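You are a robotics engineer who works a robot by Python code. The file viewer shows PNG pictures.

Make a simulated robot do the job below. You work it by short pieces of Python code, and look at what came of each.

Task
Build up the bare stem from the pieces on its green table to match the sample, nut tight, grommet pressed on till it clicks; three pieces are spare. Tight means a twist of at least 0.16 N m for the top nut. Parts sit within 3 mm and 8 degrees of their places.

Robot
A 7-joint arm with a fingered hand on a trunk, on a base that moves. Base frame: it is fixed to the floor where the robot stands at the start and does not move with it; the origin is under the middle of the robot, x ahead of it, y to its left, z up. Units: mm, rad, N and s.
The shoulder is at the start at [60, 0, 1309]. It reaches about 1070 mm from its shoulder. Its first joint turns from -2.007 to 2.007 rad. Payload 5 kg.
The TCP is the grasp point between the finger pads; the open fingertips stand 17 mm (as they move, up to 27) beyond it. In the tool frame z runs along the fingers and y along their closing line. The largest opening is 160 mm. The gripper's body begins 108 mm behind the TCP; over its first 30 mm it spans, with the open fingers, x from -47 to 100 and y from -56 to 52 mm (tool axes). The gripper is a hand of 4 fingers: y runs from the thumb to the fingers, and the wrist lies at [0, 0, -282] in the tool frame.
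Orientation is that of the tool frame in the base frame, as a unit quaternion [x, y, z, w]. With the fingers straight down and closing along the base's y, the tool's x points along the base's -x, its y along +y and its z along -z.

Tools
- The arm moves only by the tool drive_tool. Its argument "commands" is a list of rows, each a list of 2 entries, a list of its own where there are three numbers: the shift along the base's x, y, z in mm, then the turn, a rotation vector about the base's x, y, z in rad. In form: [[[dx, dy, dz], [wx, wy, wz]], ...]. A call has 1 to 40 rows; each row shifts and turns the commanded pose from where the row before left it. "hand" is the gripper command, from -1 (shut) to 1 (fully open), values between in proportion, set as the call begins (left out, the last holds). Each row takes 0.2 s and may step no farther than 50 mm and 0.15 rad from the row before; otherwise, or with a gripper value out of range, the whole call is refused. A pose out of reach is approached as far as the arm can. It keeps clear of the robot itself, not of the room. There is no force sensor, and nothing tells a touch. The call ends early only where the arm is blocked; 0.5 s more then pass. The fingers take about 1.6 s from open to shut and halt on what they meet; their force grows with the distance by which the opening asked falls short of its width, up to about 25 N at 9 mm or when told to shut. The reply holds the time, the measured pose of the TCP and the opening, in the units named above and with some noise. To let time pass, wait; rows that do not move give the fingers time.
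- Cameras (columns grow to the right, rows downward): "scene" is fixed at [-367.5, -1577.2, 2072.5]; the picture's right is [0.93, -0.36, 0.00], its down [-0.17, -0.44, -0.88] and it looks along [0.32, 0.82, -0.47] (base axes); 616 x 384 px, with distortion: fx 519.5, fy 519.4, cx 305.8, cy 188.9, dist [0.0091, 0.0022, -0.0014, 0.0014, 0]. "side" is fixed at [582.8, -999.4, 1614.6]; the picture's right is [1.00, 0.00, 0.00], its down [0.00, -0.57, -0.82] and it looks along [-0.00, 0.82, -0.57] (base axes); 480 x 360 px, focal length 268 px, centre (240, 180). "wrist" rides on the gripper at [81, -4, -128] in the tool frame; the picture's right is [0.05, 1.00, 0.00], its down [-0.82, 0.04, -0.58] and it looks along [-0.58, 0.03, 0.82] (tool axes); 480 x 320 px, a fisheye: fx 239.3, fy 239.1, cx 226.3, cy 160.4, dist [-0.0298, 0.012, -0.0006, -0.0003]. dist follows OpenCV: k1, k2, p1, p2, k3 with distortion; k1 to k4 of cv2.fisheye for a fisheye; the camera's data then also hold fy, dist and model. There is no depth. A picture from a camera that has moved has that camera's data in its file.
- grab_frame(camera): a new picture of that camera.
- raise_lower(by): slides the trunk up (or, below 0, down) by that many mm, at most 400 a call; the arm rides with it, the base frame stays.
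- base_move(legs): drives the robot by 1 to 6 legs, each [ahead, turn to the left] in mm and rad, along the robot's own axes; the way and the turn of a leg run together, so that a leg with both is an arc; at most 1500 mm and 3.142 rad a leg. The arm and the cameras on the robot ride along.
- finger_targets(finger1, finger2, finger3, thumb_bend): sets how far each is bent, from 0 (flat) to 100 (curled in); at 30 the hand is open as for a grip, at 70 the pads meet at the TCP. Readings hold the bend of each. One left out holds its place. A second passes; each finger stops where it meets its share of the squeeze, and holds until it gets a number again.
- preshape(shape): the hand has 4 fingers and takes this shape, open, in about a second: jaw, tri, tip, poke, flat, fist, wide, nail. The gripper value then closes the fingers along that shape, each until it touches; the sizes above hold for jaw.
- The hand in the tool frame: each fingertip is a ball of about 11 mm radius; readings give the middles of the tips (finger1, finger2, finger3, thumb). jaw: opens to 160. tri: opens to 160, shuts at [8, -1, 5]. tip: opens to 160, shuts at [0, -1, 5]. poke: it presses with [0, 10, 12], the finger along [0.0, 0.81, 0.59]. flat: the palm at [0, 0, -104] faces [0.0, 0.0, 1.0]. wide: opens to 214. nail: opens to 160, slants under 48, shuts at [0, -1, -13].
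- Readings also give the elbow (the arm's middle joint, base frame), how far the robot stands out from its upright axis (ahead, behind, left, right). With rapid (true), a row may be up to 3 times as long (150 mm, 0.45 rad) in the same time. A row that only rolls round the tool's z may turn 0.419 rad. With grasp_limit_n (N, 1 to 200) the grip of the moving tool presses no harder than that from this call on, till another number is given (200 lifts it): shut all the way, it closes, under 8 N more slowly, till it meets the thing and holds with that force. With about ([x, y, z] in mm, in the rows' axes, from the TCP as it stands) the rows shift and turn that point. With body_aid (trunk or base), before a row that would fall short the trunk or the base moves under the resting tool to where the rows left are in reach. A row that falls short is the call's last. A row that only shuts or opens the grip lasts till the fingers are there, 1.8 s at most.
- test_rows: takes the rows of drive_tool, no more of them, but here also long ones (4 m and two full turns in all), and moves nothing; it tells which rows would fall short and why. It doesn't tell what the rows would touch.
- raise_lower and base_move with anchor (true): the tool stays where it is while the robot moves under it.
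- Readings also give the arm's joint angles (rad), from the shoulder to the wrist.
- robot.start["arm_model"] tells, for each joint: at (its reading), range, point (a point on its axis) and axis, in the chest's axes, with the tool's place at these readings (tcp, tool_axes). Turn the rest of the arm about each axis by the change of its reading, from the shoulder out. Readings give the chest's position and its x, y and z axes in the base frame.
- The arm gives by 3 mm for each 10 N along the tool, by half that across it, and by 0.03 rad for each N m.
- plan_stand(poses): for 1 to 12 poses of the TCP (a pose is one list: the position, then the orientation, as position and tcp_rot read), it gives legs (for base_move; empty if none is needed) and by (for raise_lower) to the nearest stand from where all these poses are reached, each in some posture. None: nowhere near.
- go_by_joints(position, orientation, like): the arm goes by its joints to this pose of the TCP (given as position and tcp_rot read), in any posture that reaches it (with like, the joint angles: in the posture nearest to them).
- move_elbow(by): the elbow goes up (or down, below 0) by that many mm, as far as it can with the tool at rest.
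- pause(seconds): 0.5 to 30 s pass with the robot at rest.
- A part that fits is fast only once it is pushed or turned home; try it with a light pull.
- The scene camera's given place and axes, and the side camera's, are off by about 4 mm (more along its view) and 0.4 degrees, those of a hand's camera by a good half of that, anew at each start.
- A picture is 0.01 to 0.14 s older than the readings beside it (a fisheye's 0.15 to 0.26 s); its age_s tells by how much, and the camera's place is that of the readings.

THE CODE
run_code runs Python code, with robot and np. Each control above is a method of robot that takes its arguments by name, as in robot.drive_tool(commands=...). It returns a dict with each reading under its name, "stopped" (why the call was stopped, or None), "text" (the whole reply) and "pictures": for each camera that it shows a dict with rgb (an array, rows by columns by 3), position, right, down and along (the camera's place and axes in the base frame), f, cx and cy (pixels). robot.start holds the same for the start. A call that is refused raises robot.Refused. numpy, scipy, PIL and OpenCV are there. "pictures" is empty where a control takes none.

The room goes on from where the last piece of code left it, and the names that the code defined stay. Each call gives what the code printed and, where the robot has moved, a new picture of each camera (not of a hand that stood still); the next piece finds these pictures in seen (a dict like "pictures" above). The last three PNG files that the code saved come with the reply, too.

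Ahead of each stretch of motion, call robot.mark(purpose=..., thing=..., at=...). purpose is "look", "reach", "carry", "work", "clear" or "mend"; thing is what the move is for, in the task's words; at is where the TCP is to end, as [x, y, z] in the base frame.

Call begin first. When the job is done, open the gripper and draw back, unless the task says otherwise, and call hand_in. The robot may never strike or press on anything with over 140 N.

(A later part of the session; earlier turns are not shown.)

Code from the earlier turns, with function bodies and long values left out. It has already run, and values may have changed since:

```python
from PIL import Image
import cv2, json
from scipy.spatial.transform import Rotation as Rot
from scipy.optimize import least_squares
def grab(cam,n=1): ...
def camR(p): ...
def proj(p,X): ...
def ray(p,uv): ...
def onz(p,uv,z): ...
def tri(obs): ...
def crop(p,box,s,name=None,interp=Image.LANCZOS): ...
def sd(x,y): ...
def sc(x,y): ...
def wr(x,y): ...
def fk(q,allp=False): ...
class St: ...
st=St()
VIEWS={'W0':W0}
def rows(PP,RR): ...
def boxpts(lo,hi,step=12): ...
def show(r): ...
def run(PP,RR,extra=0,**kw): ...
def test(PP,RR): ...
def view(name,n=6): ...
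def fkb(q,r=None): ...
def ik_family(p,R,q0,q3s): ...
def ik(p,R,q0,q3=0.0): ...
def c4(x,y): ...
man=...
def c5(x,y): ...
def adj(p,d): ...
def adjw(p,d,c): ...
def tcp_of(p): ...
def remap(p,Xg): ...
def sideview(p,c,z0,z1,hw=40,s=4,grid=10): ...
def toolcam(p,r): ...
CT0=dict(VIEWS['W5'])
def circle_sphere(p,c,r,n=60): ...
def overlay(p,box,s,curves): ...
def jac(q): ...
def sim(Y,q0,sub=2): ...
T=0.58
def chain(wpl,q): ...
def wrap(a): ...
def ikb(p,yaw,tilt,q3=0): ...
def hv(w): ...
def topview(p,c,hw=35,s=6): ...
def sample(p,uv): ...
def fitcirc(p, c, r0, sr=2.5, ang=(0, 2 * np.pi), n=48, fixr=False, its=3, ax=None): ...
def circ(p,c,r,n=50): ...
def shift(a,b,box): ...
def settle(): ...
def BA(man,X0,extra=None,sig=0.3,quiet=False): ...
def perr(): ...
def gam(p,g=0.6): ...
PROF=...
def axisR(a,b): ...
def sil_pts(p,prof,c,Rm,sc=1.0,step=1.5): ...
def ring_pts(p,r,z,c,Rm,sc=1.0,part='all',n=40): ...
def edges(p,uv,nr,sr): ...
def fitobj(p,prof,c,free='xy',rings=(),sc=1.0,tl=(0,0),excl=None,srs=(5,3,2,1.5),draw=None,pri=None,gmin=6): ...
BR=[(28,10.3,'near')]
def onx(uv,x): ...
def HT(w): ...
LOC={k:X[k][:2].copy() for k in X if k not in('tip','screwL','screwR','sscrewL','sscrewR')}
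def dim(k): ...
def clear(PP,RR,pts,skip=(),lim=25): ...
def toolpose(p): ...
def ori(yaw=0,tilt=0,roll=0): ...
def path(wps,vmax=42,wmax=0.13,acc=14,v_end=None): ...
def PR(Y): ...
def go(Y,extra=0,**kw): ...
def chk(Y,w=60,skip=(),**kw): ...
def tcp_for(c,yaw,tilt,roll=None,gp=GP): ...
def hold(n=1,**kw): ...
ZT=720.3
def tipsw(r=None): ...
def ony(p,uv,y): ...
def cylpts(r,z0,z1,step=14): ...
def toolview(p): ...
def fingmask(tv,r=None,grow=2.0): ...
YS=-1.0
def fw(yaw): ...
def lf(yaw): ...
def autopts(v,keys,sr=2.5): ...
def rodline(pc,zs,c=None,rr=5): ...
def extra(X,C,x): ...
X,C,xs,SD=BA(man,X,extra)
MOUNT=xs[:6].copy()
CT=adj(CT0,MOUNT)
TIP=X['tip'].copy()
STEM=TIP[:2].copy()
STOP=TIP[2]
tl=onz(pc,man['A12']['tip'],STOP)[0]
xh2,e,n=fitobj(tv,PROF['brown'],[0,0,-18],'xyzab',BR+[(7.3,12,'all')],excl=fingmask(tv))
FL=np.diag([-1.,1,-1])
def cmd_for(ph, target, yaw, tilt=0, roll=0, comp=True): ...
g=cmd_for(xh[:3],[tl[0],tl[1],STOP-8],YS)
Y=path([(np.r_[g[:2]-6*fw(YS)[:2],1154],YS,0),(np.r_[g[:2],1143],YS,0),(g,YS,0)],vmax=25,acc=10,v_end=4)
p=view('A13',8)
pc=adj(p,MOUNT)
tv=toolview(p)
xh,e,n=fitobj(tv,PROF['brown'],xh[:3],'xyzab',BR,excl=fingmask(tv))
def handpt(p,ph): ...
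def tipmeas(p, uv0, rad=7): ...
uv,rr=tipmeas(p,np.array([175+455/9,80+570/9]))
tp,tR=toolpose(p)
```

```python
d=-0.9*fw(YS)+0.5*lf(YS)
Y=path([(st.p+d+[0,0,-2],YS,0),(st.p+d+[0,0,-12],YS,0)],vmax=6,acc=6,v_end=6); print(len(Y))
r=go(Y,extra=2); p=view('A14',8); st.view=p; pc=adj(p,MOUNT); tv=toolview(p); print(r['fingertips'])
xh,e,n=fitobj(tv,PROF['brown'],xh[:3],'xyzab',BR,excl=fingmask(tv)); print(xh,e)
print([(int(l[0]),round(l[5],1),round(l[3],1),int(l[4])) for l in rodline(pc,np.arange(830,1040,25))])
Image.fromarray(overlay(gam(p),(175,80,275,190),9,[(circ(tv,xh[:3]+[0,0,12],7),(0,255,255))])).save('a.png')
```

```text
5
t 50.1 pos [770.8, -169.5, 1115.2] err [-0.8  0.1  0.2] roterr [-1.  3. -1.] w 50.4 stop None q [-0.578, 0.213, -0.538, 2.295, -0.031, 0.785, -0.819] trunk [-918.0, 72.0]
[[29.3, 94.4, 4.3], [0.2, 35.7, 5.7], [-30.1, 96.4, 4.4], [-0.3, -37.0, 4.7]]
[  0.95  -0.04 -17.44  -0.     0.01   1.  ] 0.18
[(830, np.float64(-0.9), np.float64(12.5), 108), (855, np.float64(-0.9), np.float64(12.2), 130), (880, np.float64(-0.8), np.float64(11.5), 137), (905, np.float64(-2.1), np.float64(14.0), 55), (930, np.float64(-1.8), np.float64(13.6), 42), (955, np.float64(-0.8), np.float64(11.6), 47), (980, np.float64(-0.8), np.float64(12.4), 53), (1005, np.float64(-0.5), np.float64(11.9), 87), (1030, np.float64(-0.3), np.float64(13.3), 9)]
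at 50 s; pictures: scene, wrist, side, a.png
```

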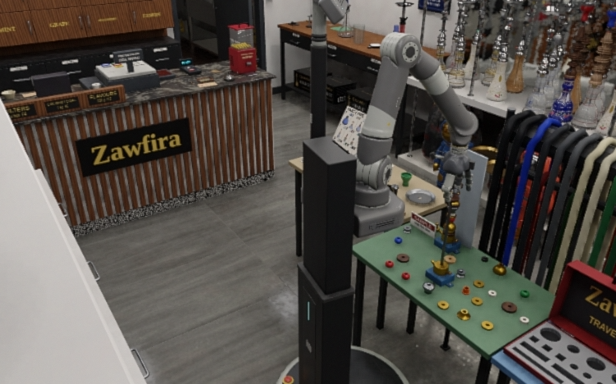

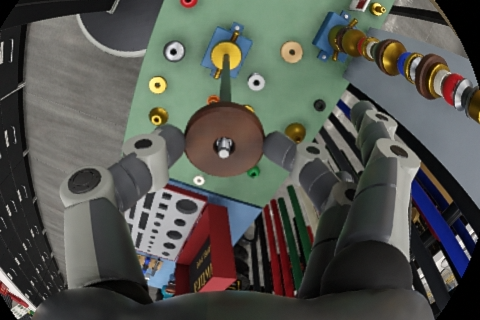

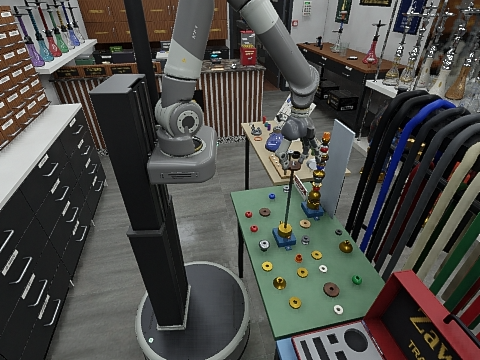

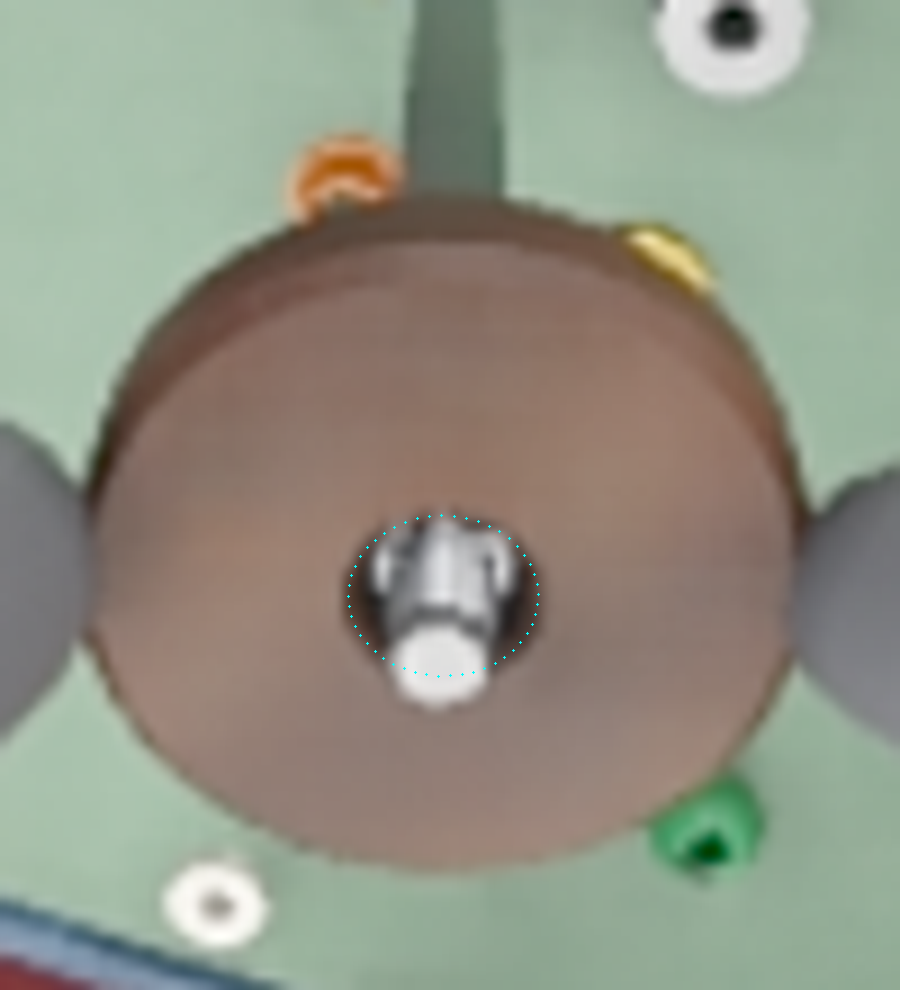

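```python
for v in ('A12','A13','A14'):
    pc=adj(VIEWS[v],MOUNT); print(v,fitobj(pc,[(31,0),(31,1)],[*STEM,785],'xyz',srs=(4,3,2))[0][:3])
PIV=np.array([1.0,0,-9.0])
def slide(z_to,tilt_to=T,yaw=None,piv=PIV,z_lean=None,vmax=34,xy=None,v_end=5):
    # pivot point runs down the rod while the hand leans
    yaw=st.yaw if yaw is None else yaw; p0=st.p+ori(st.yaw,st.tilt,st.roll).apply(FL@piv); sv=st.p.copy(); st.p=p0.copy()
    xy=p0[:2] if xy is None else np.array(xy); w=[]
    if z_lean is not None and z_lean>z_to+10: w.append((np.r_[xy,z_lean],yaw,tilt_to,0))
    w.append((np.r_[xy,z_to],yaw,tilt_to,0)); Y=path(w,vmax=vmax,wmax=0.12,acc=10,v_end=v_end); st.p=sv
    for y in Y: y[:3]-=ori(*y[3:]).apply(FL@piv)
    return Y
def HS(w):  # hand while squeezing: spare fingers partly curled
    P=HT(w); t=np.array([[30,95,4],[-30,95,4]]); o=np.array([[i,j,k] for i in(-1,0,1) for j in(-1,0,1) for k in(-1,0,1) if (i,j,k)!=(0,0,0)],float); o*=11/np.linalg.norm(o,axis=1)[:,None]
    return np.vstack([P,(t[:,None]+o).reshape(-1,3)])
Y=slide(830,z_lean=STOP-112); print(Y[:,[0,1,2,4]].round(2).tolist()); print(clear(*PR(Y),HS(52),lim=40)); test(*PR(Y))
```

```text
A12 [ 778.03 -184.77  734.46]
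A13 [ 777.72 -175.59  736.33]
A14 [ 774.73 -177.74  737.74]
[[771.58, -169.65, 1115.01, 0.0], [771.48, -169.49, 1112.47, 0.02], [771.23, -169.1, 1106.02, 0.07], [770.84, -168.48, 1095.66, 0.16], [770.32, -167.68, 1081.59, 0.27], [769.82, -166.89, 1065.78, 0.38], [769.34, -166.15, 1046.35, 0.49], [769.01, -165.64, 1015.98, 0.58], [769.01, -165.63, 983.67, 0.58], [769.01, -165.63, 951.36, 0.58], [769.01, -165.63, 921.48, 0.58], [769.01, -165.63, 896.12, 0.58], [769.01, -165.63, 875.27, 0.58], [769.01, -165.63, 858.93, 0.58], [769.01, -165.63, 847.11, 0.58], [769.01, -165.63, 839.8, 0.58], [769.01, -165.63, 836.98, 0.58]]
{'stem': 16, 'stack': 37, 'hub': 36}
16 rows: every row is in reach
at 50 s; pictures: scene, wrist, side
```

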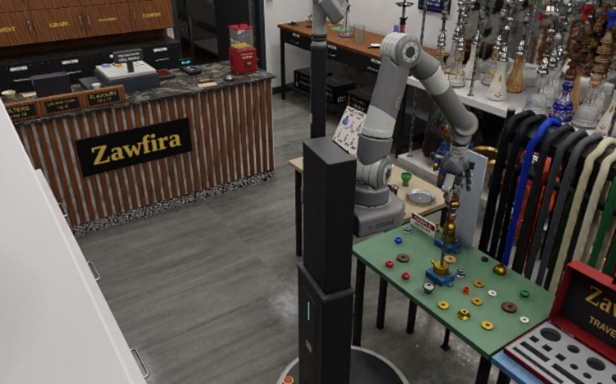

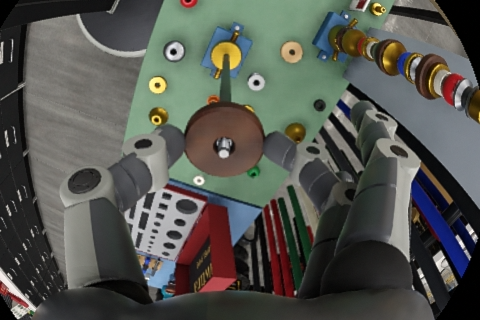

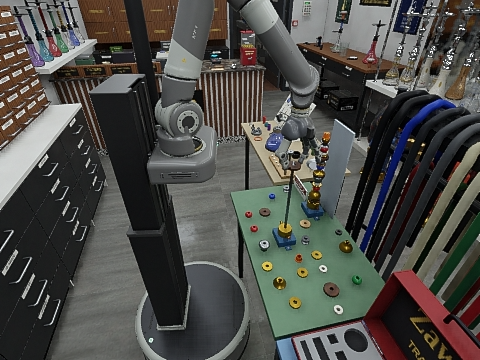

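```python
Y=slide(STOP-125,vmax=22,v_end=10); print(len(Y),clear(*PR(Y),HS(52),lim=40))
r=go(Y,extra=1); p=view('A15',6); st.view=p; pc=adj(p,MOUNT); tv=toolview(p); print(r['fingertips'])
print([(int(l[0]),round(l[5],1),round(l[3],1),int(l[4])) for l in rodline(pc,np.arange(880,1080,25))])
crop(gam(p),(130,0,330,300),3.5,'a.png')
```

```text
9 {'stem': 13}
t 52.0 pos [771.8, -164.1, 1036.7] err [ 2.8  1.5 35.5] roterr [65. 78.  4.] w 41.6 stop stopped in row 8: the arm was blocked; the commanded pose is now the measured one q [-1.196, 0.583, -0.822, 2.405, -0.318, 0.368, 0.045] trunk [-920.0, 70.0]
t: 52.0
position: [771.8, -164.1, 1036.7]
tcp_rot: [0.46, 0.855, -0.127, 0.203]
grip_width: 41.6
shape: tip
bend: [23.0, 59.0, 23.0, 60.0]
fingertips: [[29.8, 99.2, 3.6], [-0.3, 31.4, 6.2], [-30.6, 99.8, 2.7], [-0.4, -29.3, 2.9]]
joint angles: [-1.196, 0.583, -0.822, 2.405, -0.318, 0.368, 0.045]
elbow: [494.9, 0.2, 1614.8]
joints allow a turn about the tool's z of: [4.538, -3.665]
trunk travel left (down, up): [-920.0, 70.0]
robot x, y, heading: [332.4, -215.0, 0.044]
stands out: [559.0, 302.0, 345.0, 345.0]
chest position: [332.0, -215.8, 1307.9]
chest axes: [[0.9991, 0.0428, -0.0006], [-0.0428, 0.9991, -0.0006], [0.0005, 0.0006, 1.0]]
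stopped in row 8: the arm was blocked; the commanded pose is now the measured one
[[29.8, 99.2, 3.6], [-0.3, 31.4, 6.2], [-30.6, 99.8, 2.7], [-0.4, -29.3, 2.9]]
[(880, np.float64(2.5), np.float64(11.3), 64), (905, np.float64(2.3), np.float64(11.2), 37), (930, np.float64(2.1), np.float64(11.1), 97), (955, np.float64(1.9), np.float64(11.1), 71), (980, np.float64(1.5), np.float64(11.7), 13), (1005, np.float64(-0.2), np.float64(11.8), 2), (1030, np.float64(-0.2), np.float64(9.3), 2), (1055, np.float64(0.7), np.float64(11.8), 11)]
at 52 s; pictures: scene, wrist, side, a.png
```

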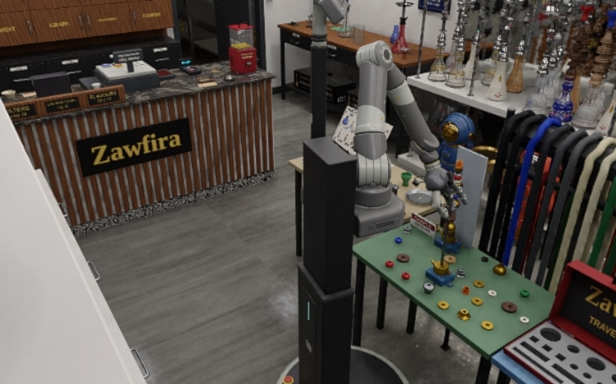

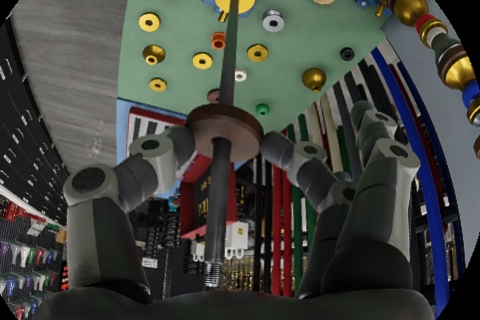

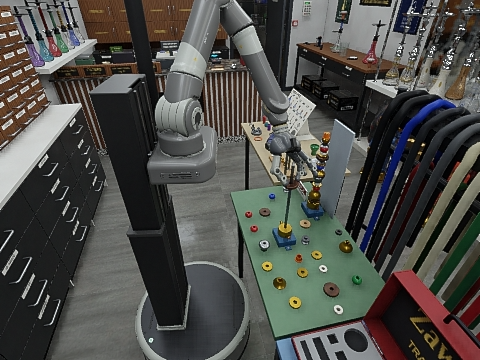

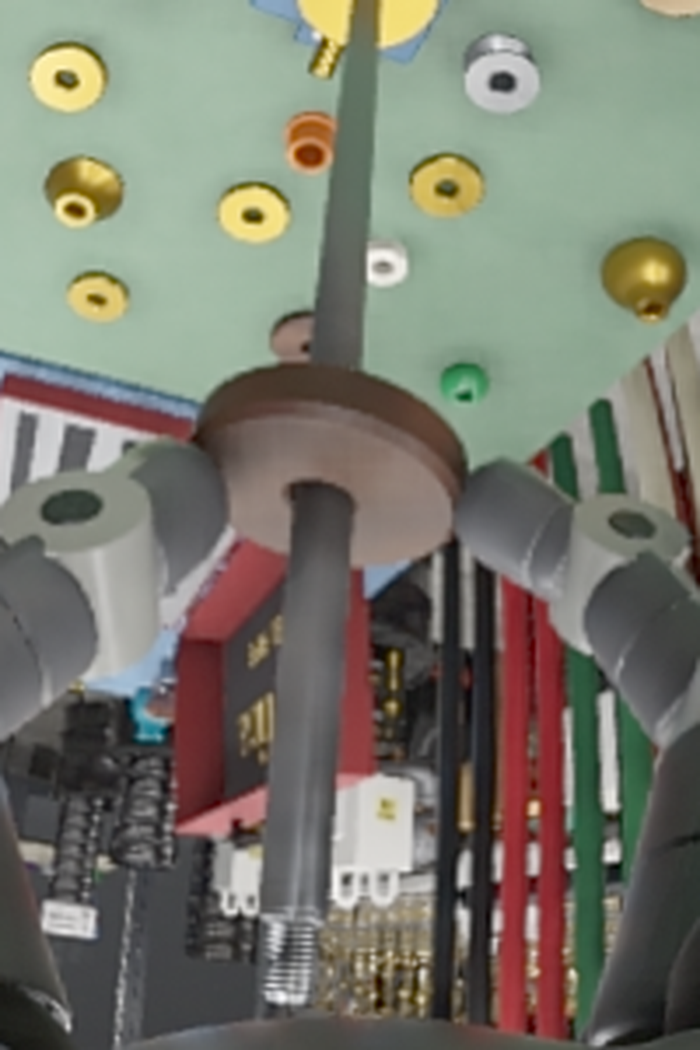

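```python
def resync():
    # after a stop the commanded pose is the measured one
    p=grab('wrist',1); tp,tR=toolpose(p); st.p=tp.copy(); st.R=tR
    s=least_squares(lambda x:(ori(*x)*tR.inv()).as_rotvec(),[st.yaw,st.tilt,st.roll]); st.yaw,st.tilt,st.roll=s.x; print('resync',st.p,s.x)
resync()
robot.mark(purpose="clear",thing="first wooden disc",at=st.p.round().tolist())
r=hold(1,hand=hv(76)); r=settle(); show(r)
p=view('A16',6); D1=grab('side',6); S1=grab('scene',6)
a=crop(gam(D1),(255,150,325,255),7); b=crop(gam(S1),(405,185,475,290),7); im=Image.new('RGB',(980,735)); im.paste(a,(0,0)); im.paste(b,(490,0)); im.save('a.png')
```

```text
resync [ 771.53 -164.75 1037.45] [-1.    0.48 -0.03]
t 53.3 pos [770.6, -167.6, 1036.8] err [-0.9 -2.8 -0.7] roterr [ 0. -3. -1.] w 75.7 stop None q [-1.197, 0.585, -0.826, 2.41, -0.314, 0.361, 0.051] trunk [-920.0, 70.0]
t 53.8 pos [770.6, -167.6, 1036.8] err [-0.9 -2.8 -0.7] roterr [ 0. -3. -1.] w 75.8 stop None q [-1.197, 0.585, -0.826, 2.41, -0.314, 0.361, 0.051] trunk [-920.0, 70.0]
at 54 s; pictures: scene, wrist, side, a.png
```

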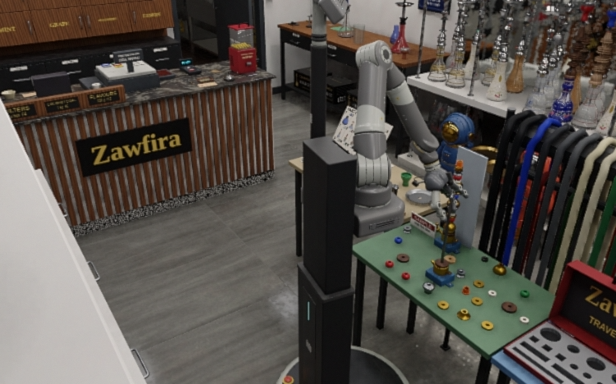

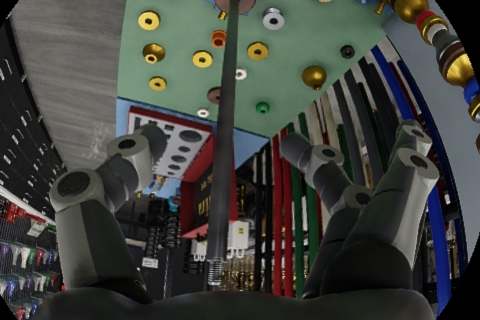

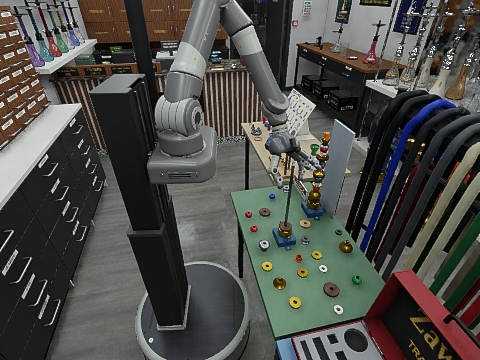

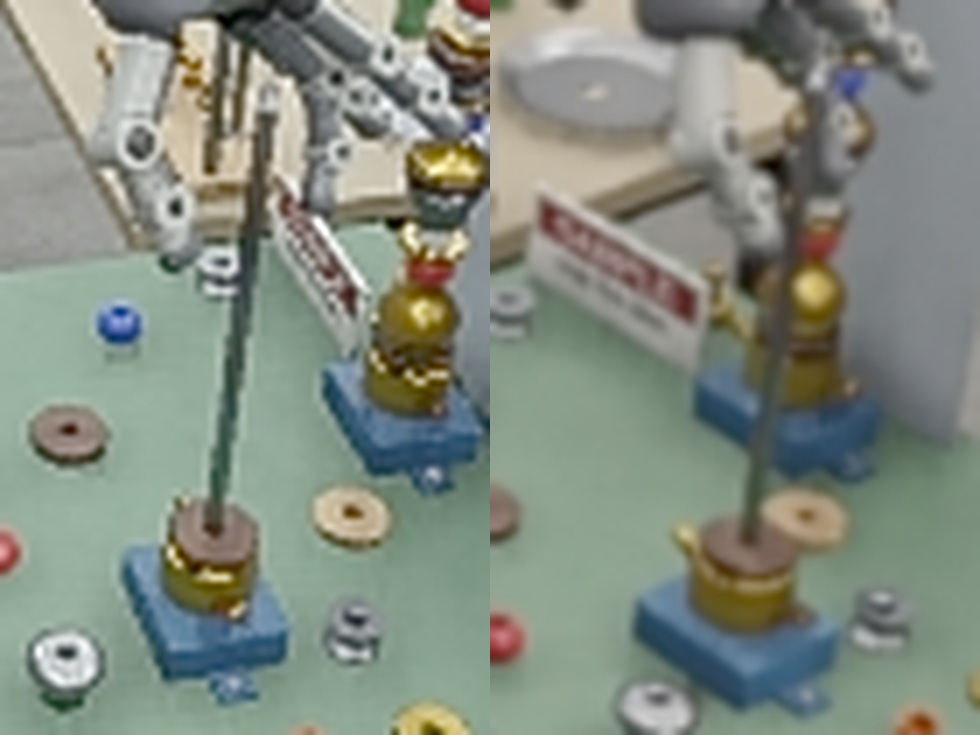

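```python
def camcmd(p):
    q=dict(p); cp,cR=p['cmd']; q['position']=cp+cR.apply(CT0['position']); q['right'],q['down'],q['along']=cR.apply(camR(CT0)); return q
for v in ('A1','A3','A4','A6','A9','A10','A11','A12','A13','A14','A16'):
    p=VIEWS[v]; tp,tR=toolpose(p); cp,cR=p['cmd']; print(v,'cam-derived minus cmd',(tp-cp).round(2),((tR*cR.inv()).as_rotvec()*1e3).round(1),' reading minus cmd',(np.array(p['read']['position'])-cp).round(2))
for v,zs in (('A12',[830,845,860]),('A13',[830,855,880,955,980,1005]),('A14',[830,855,880,955,980,1005])):
    for nm,pc in (('read',adj(VIEWS[v],MOUNT)),('cmd',adj(camcmd(VIEWS[v]),MOUNT))):
        print(v,nm,[float(round(l[5],1)) for l in rodline(pc,zs)],[ (proj(pc,fitcirc(pc,X[k],6.5,sr=4)[0])-proj(pc,X[k]))[0].round(1).tolist() for k in('cbell','tan','spoolB')])
for v in ('W2','A16'):
    pc=C[v] if v in C else adj(VIEWS[v],MOUNT)
    for k in ('goldA','goldB','goldC','goldD','brownB','brownC','whiteA','whiteB'):
        if v=='A16' and k in('brownB','brownC','whiteA','whiteB'): continue
        x,e,n=fitobj(pc,PROF[k[:-1]],[*LOC[k],ZT],'xys',srs=(3,2,1.5)); print(v,k,x[[0,1]],round(x[5],3),e)
```

```text
A1 cam-derived minus cmd [-0.24  1.02  0.45] [-4.9  0.1  3.2]  reading minus cmd [ 0.59  1.65 -0.61]
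A3 cam-derived minus cmd [ 0.03  0.37 -1.09] [-6.4  2.6  3.5]  reading minus cmd [ 0.92 -0.55  0.02]
A4 cam-derived minus cmd [-1.23  0.21  1.2 ] [-5.2  2.9 -2.7]  reading minus cmd [-0.25 -0.32 -0.07]
A6 cam-derived minus cmd [ 0.63 -0.58  1.38] [-1.6  2.8  0.7]  reading minus cmd [-0.05  0.48  1.03]
A9 cam-derived minus cmd [-0.55 -0.79 -0.29] [-4.2  3.2  3.5]  reading minus cmd [-0.15 -0.44  0.8 ]
A10 cam-derived minus cmd [-0.26 -0.82  1.15] [-1.3  4.   3.3]  reading minus cmd [-0.55 -0.34  0.7 ]
A11 cam-derived minus cmd [-0.56 -0.28  1.21] [-0.5  4.9 -0.6]  reading minus cmd [-0.15  0.16  1.  ]
A12 cam-derived minus cmd [-0.21  0.34  1.36] [ 0.2  4.5 -0.3]  reading minus cmd [-0.85  1.15 -0.41]
A13 cam-derived minus cmd [0.83 1.48 0.17] [-0.3  4.8 -0.6]  reading minus cmd [0.45 0.17 0.09]
A14 cam-derived minus cmd [-1.09 -0.21  0.23] [-0.8  6.2 -0.6]  reading minus cmd [-0.78  0.15  0.19]
A16 cam-derived minus cmd [-1.62 -1.46 -1.67] [ 0.2 -0.6 -2.4]  reading minus cmd [-0.93 -2.85 -0.65]
A12 read [-2.0, -1.8, -1.6] [[-0.8, -0.2], [-0.6, 0.0], [-0.7, -0.0]]
A12 cmd [-0.8, -0.6, -0.5] [[-0.1, 0.3], [-0.1, 0.6], [-0.2, 0.4]]
A13 read [2.5, 2.5, 2.0, 2.3, 2.1, 2.3] [[1.3, -1.0], [1.6, -0.6], [1.6, -1.0]]
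A13 cmd [2.2, 2.2, 1.5, 1.7, 1.2, 1.2] [[1.4, -0.3], [1.6, 0.1], [1.6, -0.2]]
A14 read [-0.9, -0.9, -0.8, -0.8, -0.8, -0.5] [[-0.3, -0.8], [-0.2, -0.8], [-0.0, -0.8]]
A14 cmd [1.7, 1.5, 1.5, 1.1, 1.1, 1.1] [[1.2, -0.2], [1.2, 0.0], [1.4, -0.1]]
W2 goldA [ 897.2  -266.11] 0.915 0.09
W2 goldB [ 822.16 -351.77] 0.936 0.1
W2 goldC [ 686.4  -322.41] 0.938 0.1
W2 goldD [ 773.13 -476.  ] 0.924 0.1
W2 brownB [699.56   0.03] 1.013 0.09
W2 brownC [ 912.21 -424.71] 1.007 0.11
W2 whiteA [ 906.48 -337.37] 0.866 0.15
W2 whiteB [ 916.76 -503.97] 0.85 0.14
A16 goldA [ 895.83 -265.09] 0.908 0.16
A16 goldB [ 820.95 -351.05] 0.916 0.16
A16 goldC [ 685.16 -322.5 ] 0.929 0.13
A16 goldD [ 771.36 -475.9 ] 0.896 0.15
at 54 s; pictures: none, as the robot has not moved
```

```python
ZT=720.0; st.stack=798.
def yawscan(k,w,z,yaws=np.arange(-1.5,1.01,0.25),skip=()):
    pts=HS(w); out=[]
    for yaw in yaws:
        d=clear([np.r_[LOC[k],z]],[ori(yaw)],pts,skip=(k,'table')+tuple(skip),lim=60); m=min(d,key=d.get) if d else None
        out.append(f"{yaw:.2f}:{d[m] if d else 60}{m[:5] if d else ''}")
    print(k,' '.join(out))
for k,w,z in [('goldD',50,737),('goldC',50,737),('goldB',50,737),('goldA',50,737),('onion',70,744),('redB',50,738),('redA',50,738),('whiteA',45,738),('whiteB',45,738),('cbell',62,754),('brownB',70,738),('brownC',70,738),('gbell',45,745),('blue',50,738),('spoolA',50,738),('spoolB',50,738),('nut',45,738),('grommet',45,740)]: yawscan(k,w,z)
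```

```text
goldD -1.50:9brown -1.25:12brown -1.00:9brown -0.75:5goldB -0.50:10goldB -0.25:8gbell 0.00:0gbell 0.25:0gbell 0.50:0gbell 0.75:0gbell 1.00:0gbell
goldC -1.50:0gromm -1.25:3gromm -1.00:0hub -0.75:0hub -0.50:0hub -0.25:0hub 0.00:0cbell 0.25:0cbell 0.50:0cbell 0.75:1cbell 1.00:14gbell
goldB -1.50:0white -1.25:0goldA -1.00:0goldA -0.75:3goldA -0.50:0goldA -0.25:0goldA 0.00:0hub 0.25:0gromm 0.50:0hub 0.75:6hub 1.00:8goldC
goldA -1.50:0onion -1.25:0onion -1.00:0onion -0.75:3onion -0.50:21white -0.25:6spool 0.00:0spool 0.25:0spool 0.50:0stack 0.75:0stack 1.00:0stack
onion -1.50:60 -1.25:58goldA -1.00:45black -0.75:23black -0.50:4black -0.25:0black 0.00:6black 0.25:0black 0.50:2black 0.75:18black 1.00:19spool
redB -1.50:0stack -1.25:0hub -1.00:5brown -0.75:0brown -0.50:7brown -0.25:0brown 0.00:0redA 0.25:0redA 0.50:0redA 0.75:0redA 1.00:17redA
redA -1.50:0brown -1.25:0brown -1.00:0brown -0.75:0brown -0.50:7brown -0.25:28brown 0.00:26redB 0.25:24redB 0.50:27redB 0.75:34redB 1.00:29brown
whiteA -1.50:5green -1.25:1onion -1.00:0onion -0.75:0onion -0.50:0onion -0.25:0goldA 0.00:2goldA 0.25:2goldA 0.50:0gromm 0.75:0gromm 1.00:0gromm
whiteB -1.50:45brown -1.25:21green -1.00:2green -0.75:9brown -0.50:0brown -0.25:0brown 0.00:0brown 0.25:0brown 0.50:0brown 0.75:4brown 1.00:15goldD
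cbell -1.50:0stack -1.25:0stem -1.00:0stack -0.75:0stem -0.50:0stack -0.25:0hub 0.00:0redB 0.25:1redB 0.50:0redB 0.75:0redB 1.00:13redB
brownB -1.50:9redA -1.25:6redA -1.00:10redA -0.75:1blue -0.50:0blue -0.25:0blue 0.00:0blue 0.25:17blue 0.50:38hub 0.75:44hub 1.00:24redA
brownC -1.50:0green -1.25:3green -1.00:0green -0.75:0green -0.50:3white -0.25:0white 0.00:0white 0.25:0white 0.50:0goldB 0.75:0goldB 1.00:0goldB
gbell -1.50:2goldB -1.25:2goldB -1.00:2goldB -0.75:2goldB -0.50:5gromm -0.25:11gromm 0.00:4goldC 0.25:2goldC 0.50:6goldC 0.75:2goldC 1.00:3goldC
blue -1.50:2spool -1.25:0spool -1.00:0spool -0.75:0spool -0.50:0spool -0.25:9spool 0.00:34spool 0.25:58spool 0.50:60 0.75:60 1.00:60
spoolA -1.50:0sign -1.25:0sign -1.00:0sign -0.75:0sign -0.50:0sign -0.25:6sign 0.00:20sign 0.25:37sign 0.50:26sign 0.75:11sign 1.00:0sign
spoolB -1.50:0stack -1.25:0hub -1.00:0hub -0.75:0tan -0.50:0tan -0.25:0stem 0.00:0stem 0.25:0tan 0.50:0hub 0.75:0stack 1.00:0stem
nut -1.50:0board -1.25:0board -1.00:0board -0.75:0board -0.50:0sbase -0.25:0board 0.00:0board 0.25:0board 0.50:0board 0.75:0board 1.00:0board
grommet -1.50:0goldA -1.25:1goldA -1.00:0goldA -0.75:0spool -0.50:0spool -0.25:0hub 0.00:0stem 0.25:0stem 0.50:0stem 0.75:0stem 1.00:0hub
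at 54 s; pictures: none, as the robot has not moved
```

```python
robot.mark(purpose="reach",thing="first brass disc",at=[772,-476,740])
yw=-1.2
Y=path([((769,-166,1125),-1.0,0.2,0),((772,-235,1160),-1.05,0.03,0),((772,-400,1000),-1.15,0,0),(np.r_[LOC['goldD'],772],yw,0,0)],vmax=46)
print(clear(*PR(Y),np.vstack([HT(160),HT(48)]),lim=40))
if test(*PR(Y)):
    r=robot.preshape(shape='nail'); st.r=r; print(r['fingertips'],r['bend'],r['grip_width'])
    r=go(Y,extra=2,hand=hv(48)); print(r['fingertips'],r['bend']); p=view('B1',8); st.view=p
    pc=adj(camcmd(p),MOUNT); print(fitobj(pc,PROF['gold'],[*LOC['goldD'],ZT],'xys',srs=(8,5,3,2),draw='b.png'))
    Image.fromarray(overlay(gam(p),(110,60,350,240),5,[(circle_sphere(CT,t,11),(255,0,0)) for t in np.array(r['fingertips'])])).save('a.png')
```

```text
{'stem': 16, 'table': 35, 'brownC': 34, 'goldD': 30}
18 rows: every row is in reach
[[29.8, 125.0, -15.0], [-0.1, 89.5, 6.9], [-30.4, 124.0, -15.0], [0.3, -90.4, 5.3]] [1.0, 30.0, 2.0, 31.0] 160.1
t 59.0 pos [768.9, -477.6, 771.0] err [-2.8 -3.5 -1. ] roterr [ 1. -3. -1.] w 48.9 stop None q [0.482, 1.155, -0.183, 1.866, 0.876, 0.243, -1.871] trunk [-920.0, 70.0]
[[29.4, 122.4, -13.1], [0.3, 35.1, -11.4], [-29.7, 119.6, -9.7], [0.3, -37.5, -14.3]] [2.0, 62.0, 5.0, 45.0]
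(array([ 774.3 , -473.39,  720.  ,    0.  ,    0.  ,    0.98]), 0.17, 93)
at 59 s; pictures: scene, wrist, side, b.png, a.png
```

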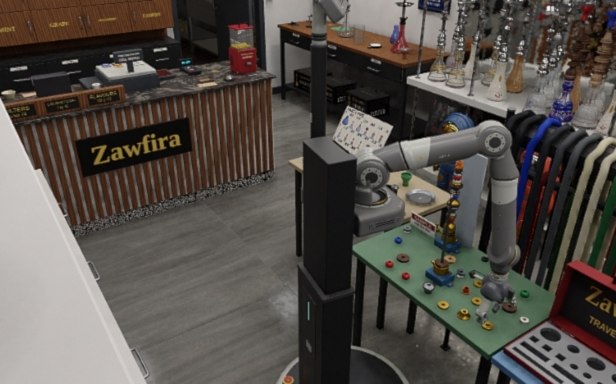

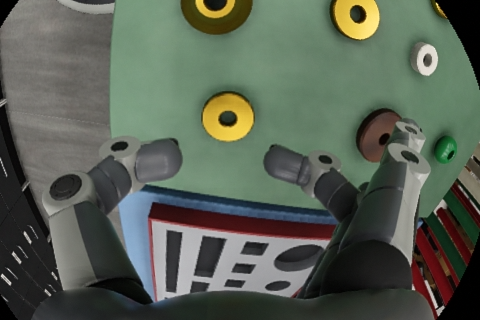

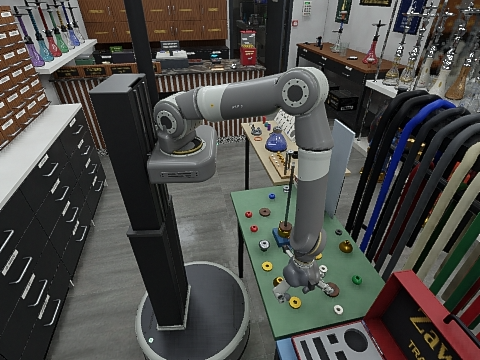

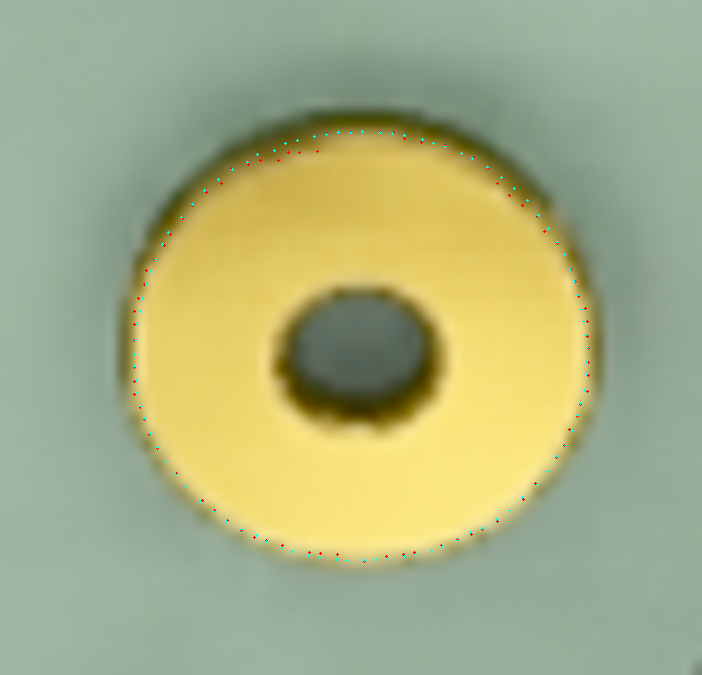

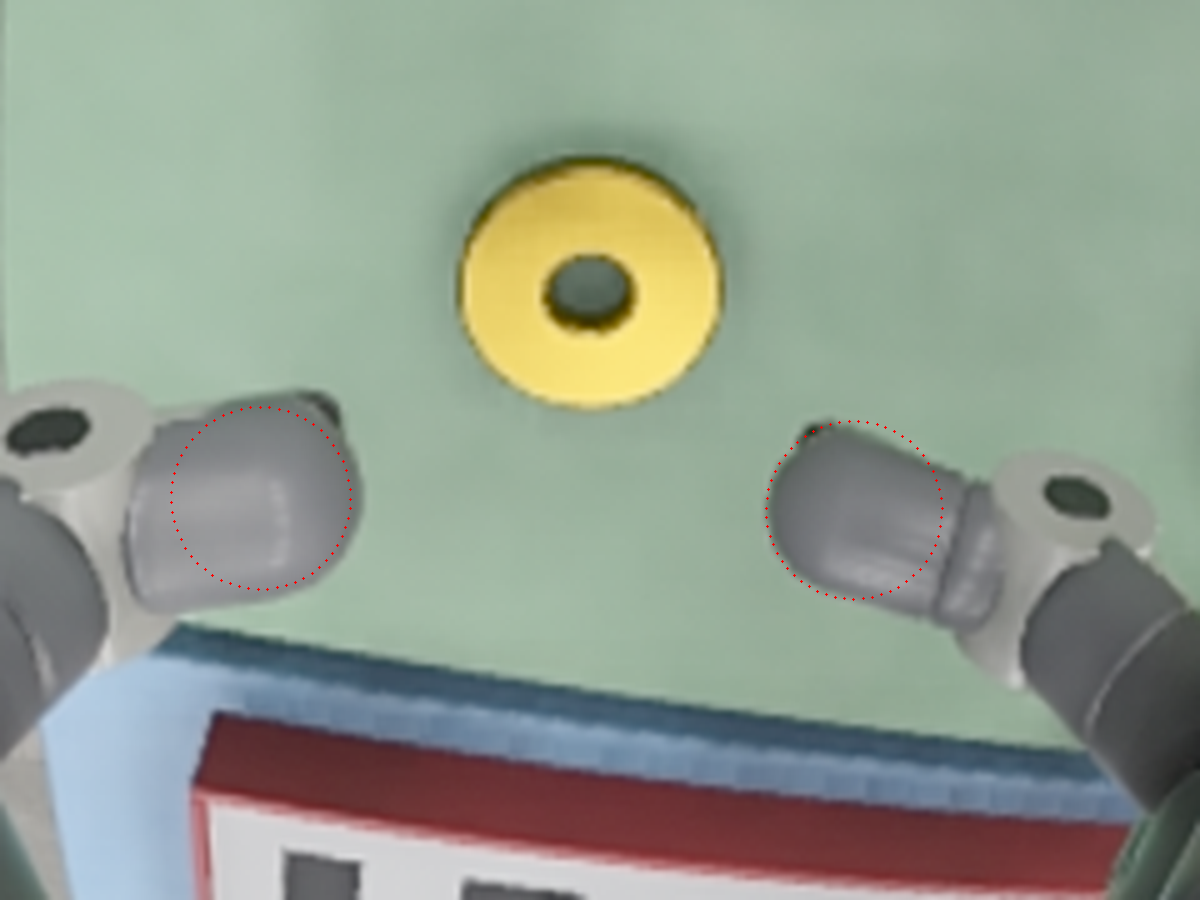

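```python
OFF=np.array([-1.9,-2.7,-1.1]); st.p=st.p+OFF; VIEWS['B1']['cmd']=(st.p.copy(),st.R)
_sil=sil_pts
def sil_pts(p,prof,c,Rm,sc=1.0,step=1.5):
    return (np.zeros((0,3)),np.zeros((0,2))) if prof is None else _sil(p,prof,c,Rm,sc,step)
def wcam(p): return adj(camcmd(p),MOUNT)
pc=wcam(VIEWS['B1'])
c,r1,e=fitcirc(pc,[772,-476,ZT+8],19.8,sr=4); print(c,r1,e); c2,r2,e=fitcirc(pc,c,7.3,sr=1.5); print(c2,r2,e)
GR=[(r1,8,'all'),(r2,8,'all')]
xg,e,n=fitobj(pc,None,[*c[:2],ZT],'xy',GR,draw='a.png'); print('goldD',xg,e,LOC['goldD'])
ex=lambda uv:(uv[:,0]>390)
xb,e,n=fitobj(pc,PROF['brown'],[*LOC['brownC'],ZT],'xy',excl=ex,draw='b.png'); print('brownC',xb,e,LOC['brownC'])
tips=np.array(st.r['fingertips'])
for yaw in (-1.16,-1.19,-1.22,-1.25,-1.28):
    t=ori(yaw).apply(tips-[0,-1.2,0])+np.r_[xg[:2],0]; print(yaw,np.linalg.norm(t[[0,2],:2]-xb[:2],axis=1))
```

```text
[ 771.61 -474.53  728.  ] 20.46632181923279 0.45705418958033023
[ 771.64 -474.66  728.  ] 7.403414629478389 0.3478806822153401
goldD [ 771.65 -474.68  720.      0.      0.      1.  ] 0.16 [ 771.68 -474.15]
brownC [ 913.49 -424.14  720.      0.      0.      1.  ] 0.11 [ 911.81 -425.33]
-1.16 [47.8  35.24]
-1.19 [44.27 38.09]
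-1.22 [40.84 41.16]
-1.25 [37.55 44.37]
-1.28 [34.43 47.72]
at 59 s; pictures: a.png, b.png
```

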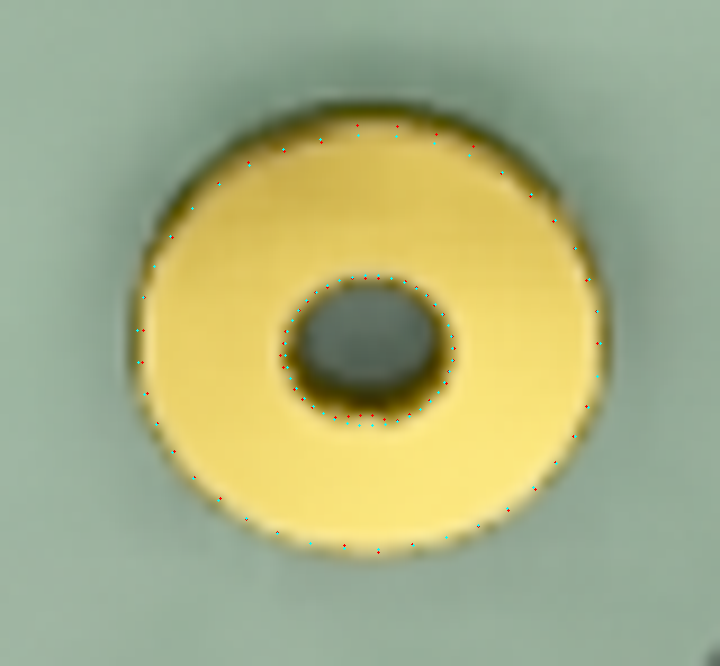

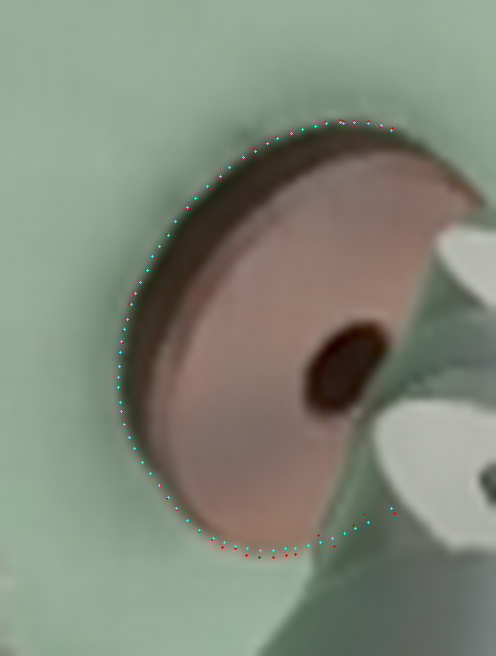

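```python
yw=-1.22; LOC['goldD']=xg[:2].copy(); LOC['brownC']=xb[:2].copy()
g=np.r_[xg[:2]+1.2*lf(yw)[:2],719.7]
Y=path([(np.r_[g[:2],742],yw,0,0),(g,yw,0,0)],acc=12,v_end=5)
robot.mark(purpose="reach",thing="first brass disc",at=g.round().tolist())
r=go(Y,extra=1); print(r['fingertips'],r['bend']); print(tipsw()); p=view('B2',6); tv=toolview(p)
print(fitobj(tv,None,[0,-1,0],'xyz',GR,excl=fingmask(tv),draw='b.png'))
crop(gam(p),(110,80,450,240),4,'a.png')
```

```text
t 60.8 pos [773.0, -474.6, 720.1] err [ 0.2 -0.3  0.4] roterr [ 2. -1. -3.] w 48.9 stop None q [0.513, 1.279, -0.138, 1.766, 0.895, 0.194, -1.843] trunk [-920.0, 70.0]
[[29.4, 122.4, -13.1], [0.3, 35.1, -11.4], [-30.0, 123.6, -13.5], [0.3, -37.5, -14.3]] [2.0, 62.0, 2.0, 45.0]
[[ 878.01 -405.22  733.43]
 [ 805.88 -462.36  731.56]
 [ 899.4  -460.65  733.77]
 [ 737.63 -487.14  734.34]]
(array([-0.16, -1.33,  0.08,  0.  ,  0.  ,  1.  ]), 0.13, 80)
at 61 s; pictures: scene, wrist, side, b.png, a.png
```

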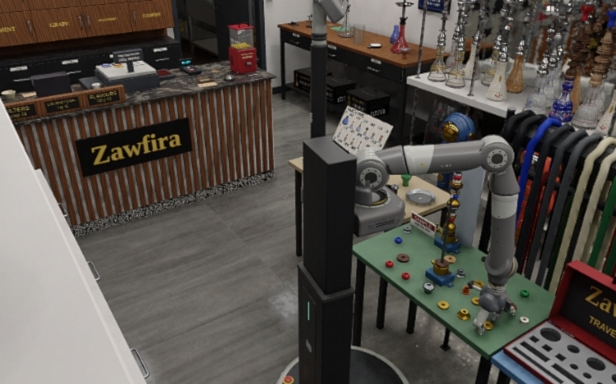

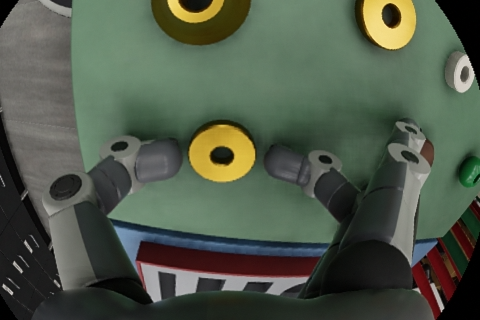

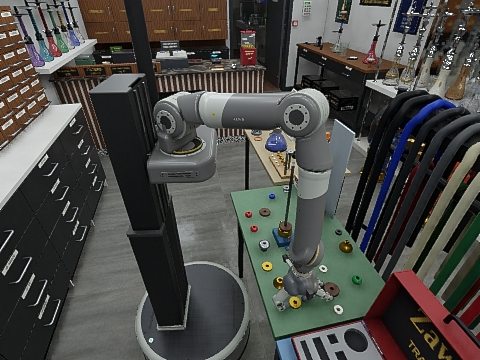

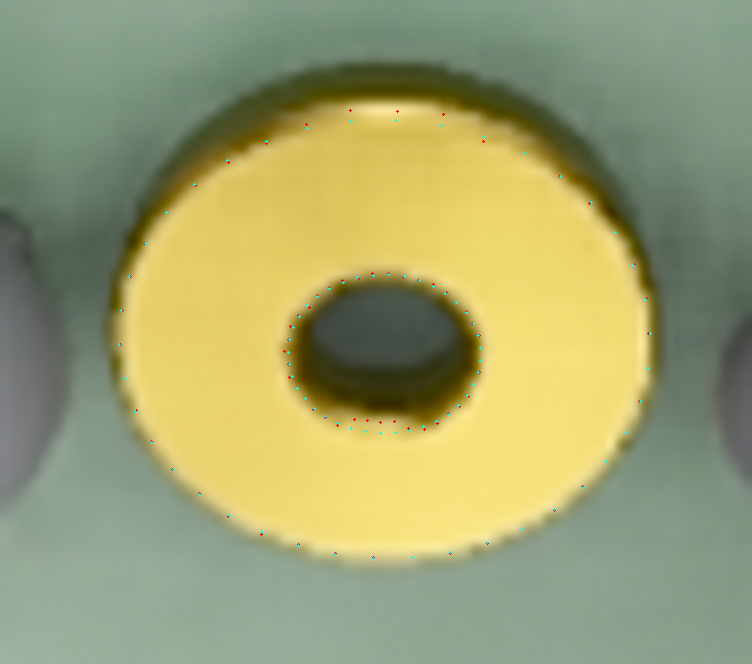

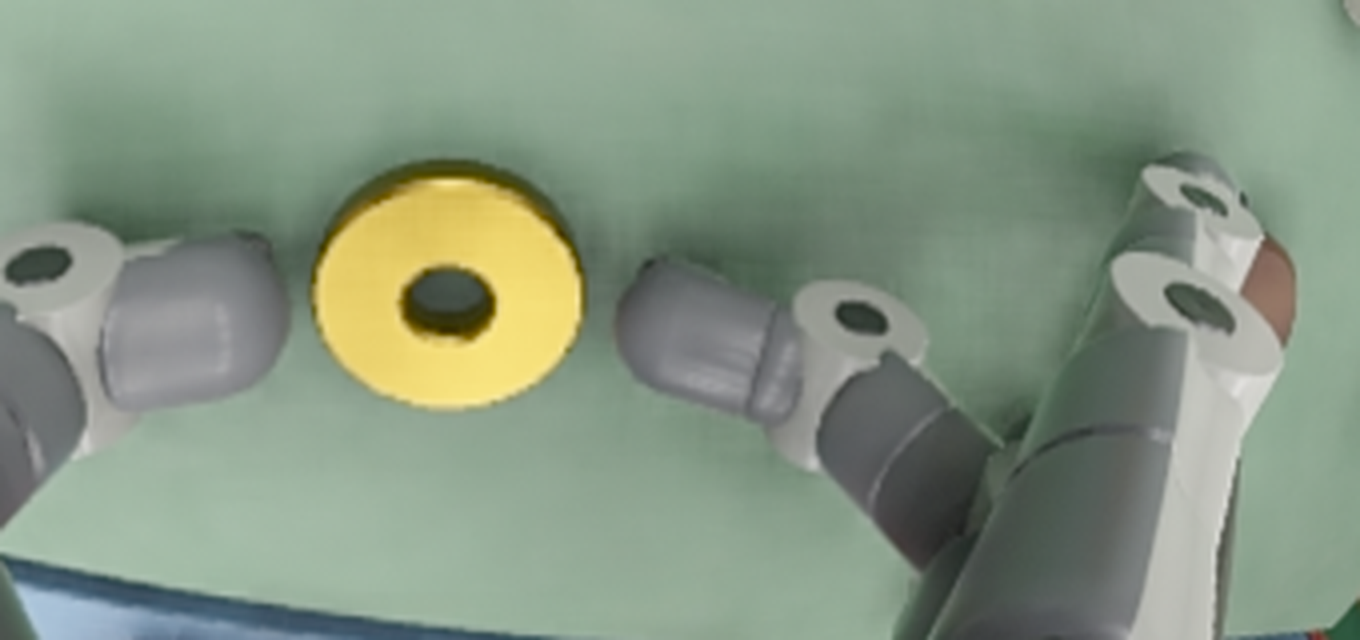

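```python
Y=path([(st.p+[0,0,-2.5],yw,0,0)],acc=20,v_end=20)
r=go(Y,extra=1); print(r['fingertips'],r['bend']); print(tipsw()); p=view('B3',6); tv=toolview(p)
print(fitobj(tv,None,[0,-1,2],'xyz',GR,excl=fingmask(tv)))
crop(gam(p),(110,80,450,240),4,'a.png')
```

```text
t 61.4 pos [773.9, -474.3, 717.9] err [ 1.1 -0.   0.7] roterr [ 2. -1. -3.] w 48.3 stop None q [0.515, 1.283, -0.138, 1.765, 0.895, 0.192, -1.843] trunk [-920.0, 70.0]
[[29.4, 122.4, -13.1], [0.3, 35.1, -11.4], [-30.0, 123.6, -13.5], [0.3, -37.5, -14.3]] [2.0, 62.0, 2.0, 45.0]
[[ 878.91 -404.92  731.23]
 [ 806.78 -462.06  729.36]
 [ 900.3  -460.35  731.57]
 [ 738.53 -486.84  732.14]]
(array([-0.37, -1.47,  1.34,  0.  ,  0.  ,  1.  ]), 0.15, 80)
at 61 s; pictures: scene, wrist, side, a.png
```

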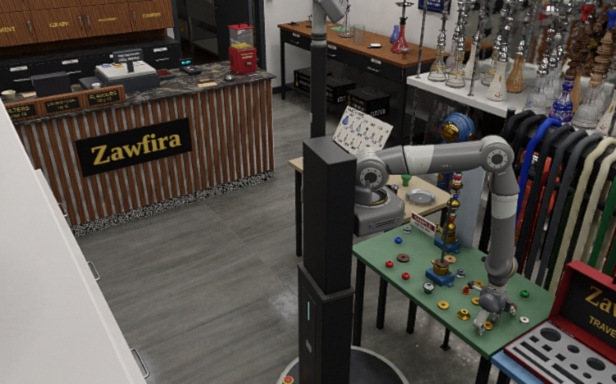

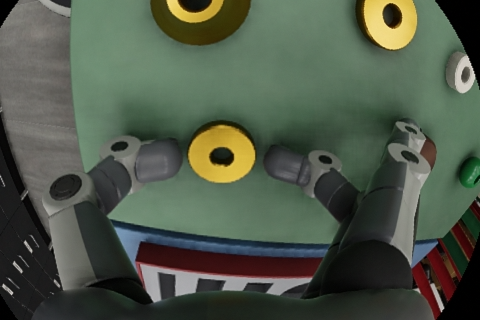

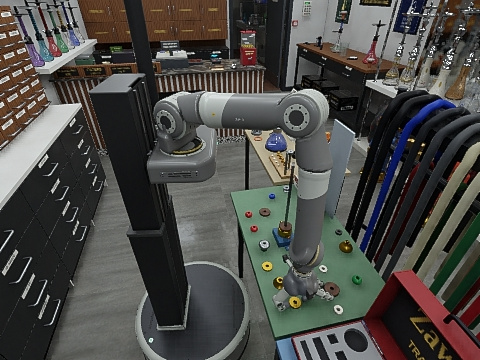

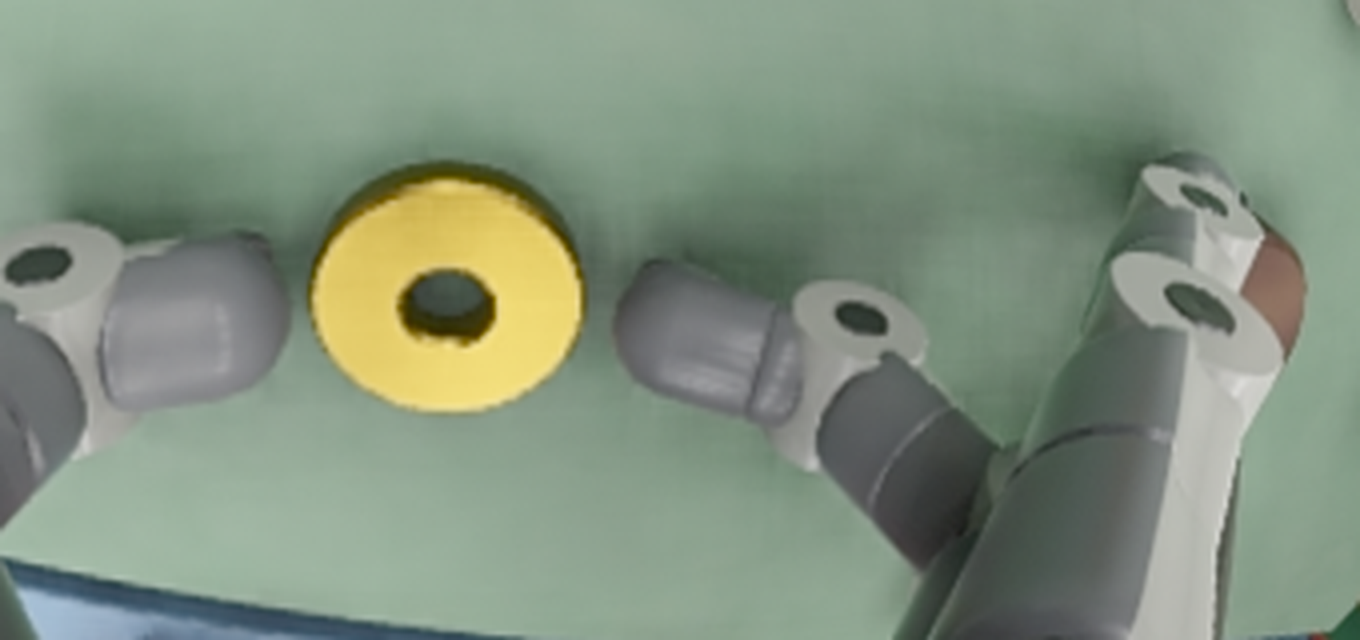

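```python
r=hold(1,hand=-1,grasp_limit_n=5); print(r['fingertips'],r['bend'])
robot.mark(purpose="carry",thing="first brass disc",at=[772,-171,1040])
Y=np.array([np.r_[st.p+[0,0,z],yw,0,0] for z in (0,5,13,21,29,37)])
r=go(Y,extra=1); print(r['fingertips'],r['bend']); p=view('B4',6); tv=toolview(p)
print(fitobj(tv,None,[0,-1,2],'xyzab',GR,excl=fingmask(tv),draw='b.png'))
crop(gam(p),(110,80,450,240),4,'a.png')
```

```text
t 62.1 pos [773.4, -474.7, 717.8] err [ 0.6 -0.4  0.6] roterr [ 0.  0. -3.] w 38.4 stop None q [0.511, 1.283, -0.141, 1.763, 0.894, 0.194, -1.841] trunk [-920.0, 70.0]
[[29.4, 122.4, -13.1], [-0.2, 28.8, -11.6], [-30.3, 121.1, -12.5], [0.6, -31.7, -13.8]] [2.0, 66.0, 3.0, 51.0]
t 63.8 pos [774.6, -473.3, 752.7] err [ 1.8  1.  -1.5] roterr [ 0.  0. -3.] w 32.7 stop None q [0.482, 1.197, -0.171, 1.831, 0.878, 0.23, -1.834] trunk [-920.0, 70.0]
[[30.5, 102.8, 1.5], [0.0, 25.7, -11.9], [-30.2, 103.0, 0.7], [0.2, -30.3, -14.2]] [20.0, 67.0, 20.0, 51.0]
(array([ 0.62, -1.26, -6.01, -0.01, -0.03,  1.  ]), 0.25, 70)
at 64 s; pictures: scene, wrist, side, b.png, a.png
```

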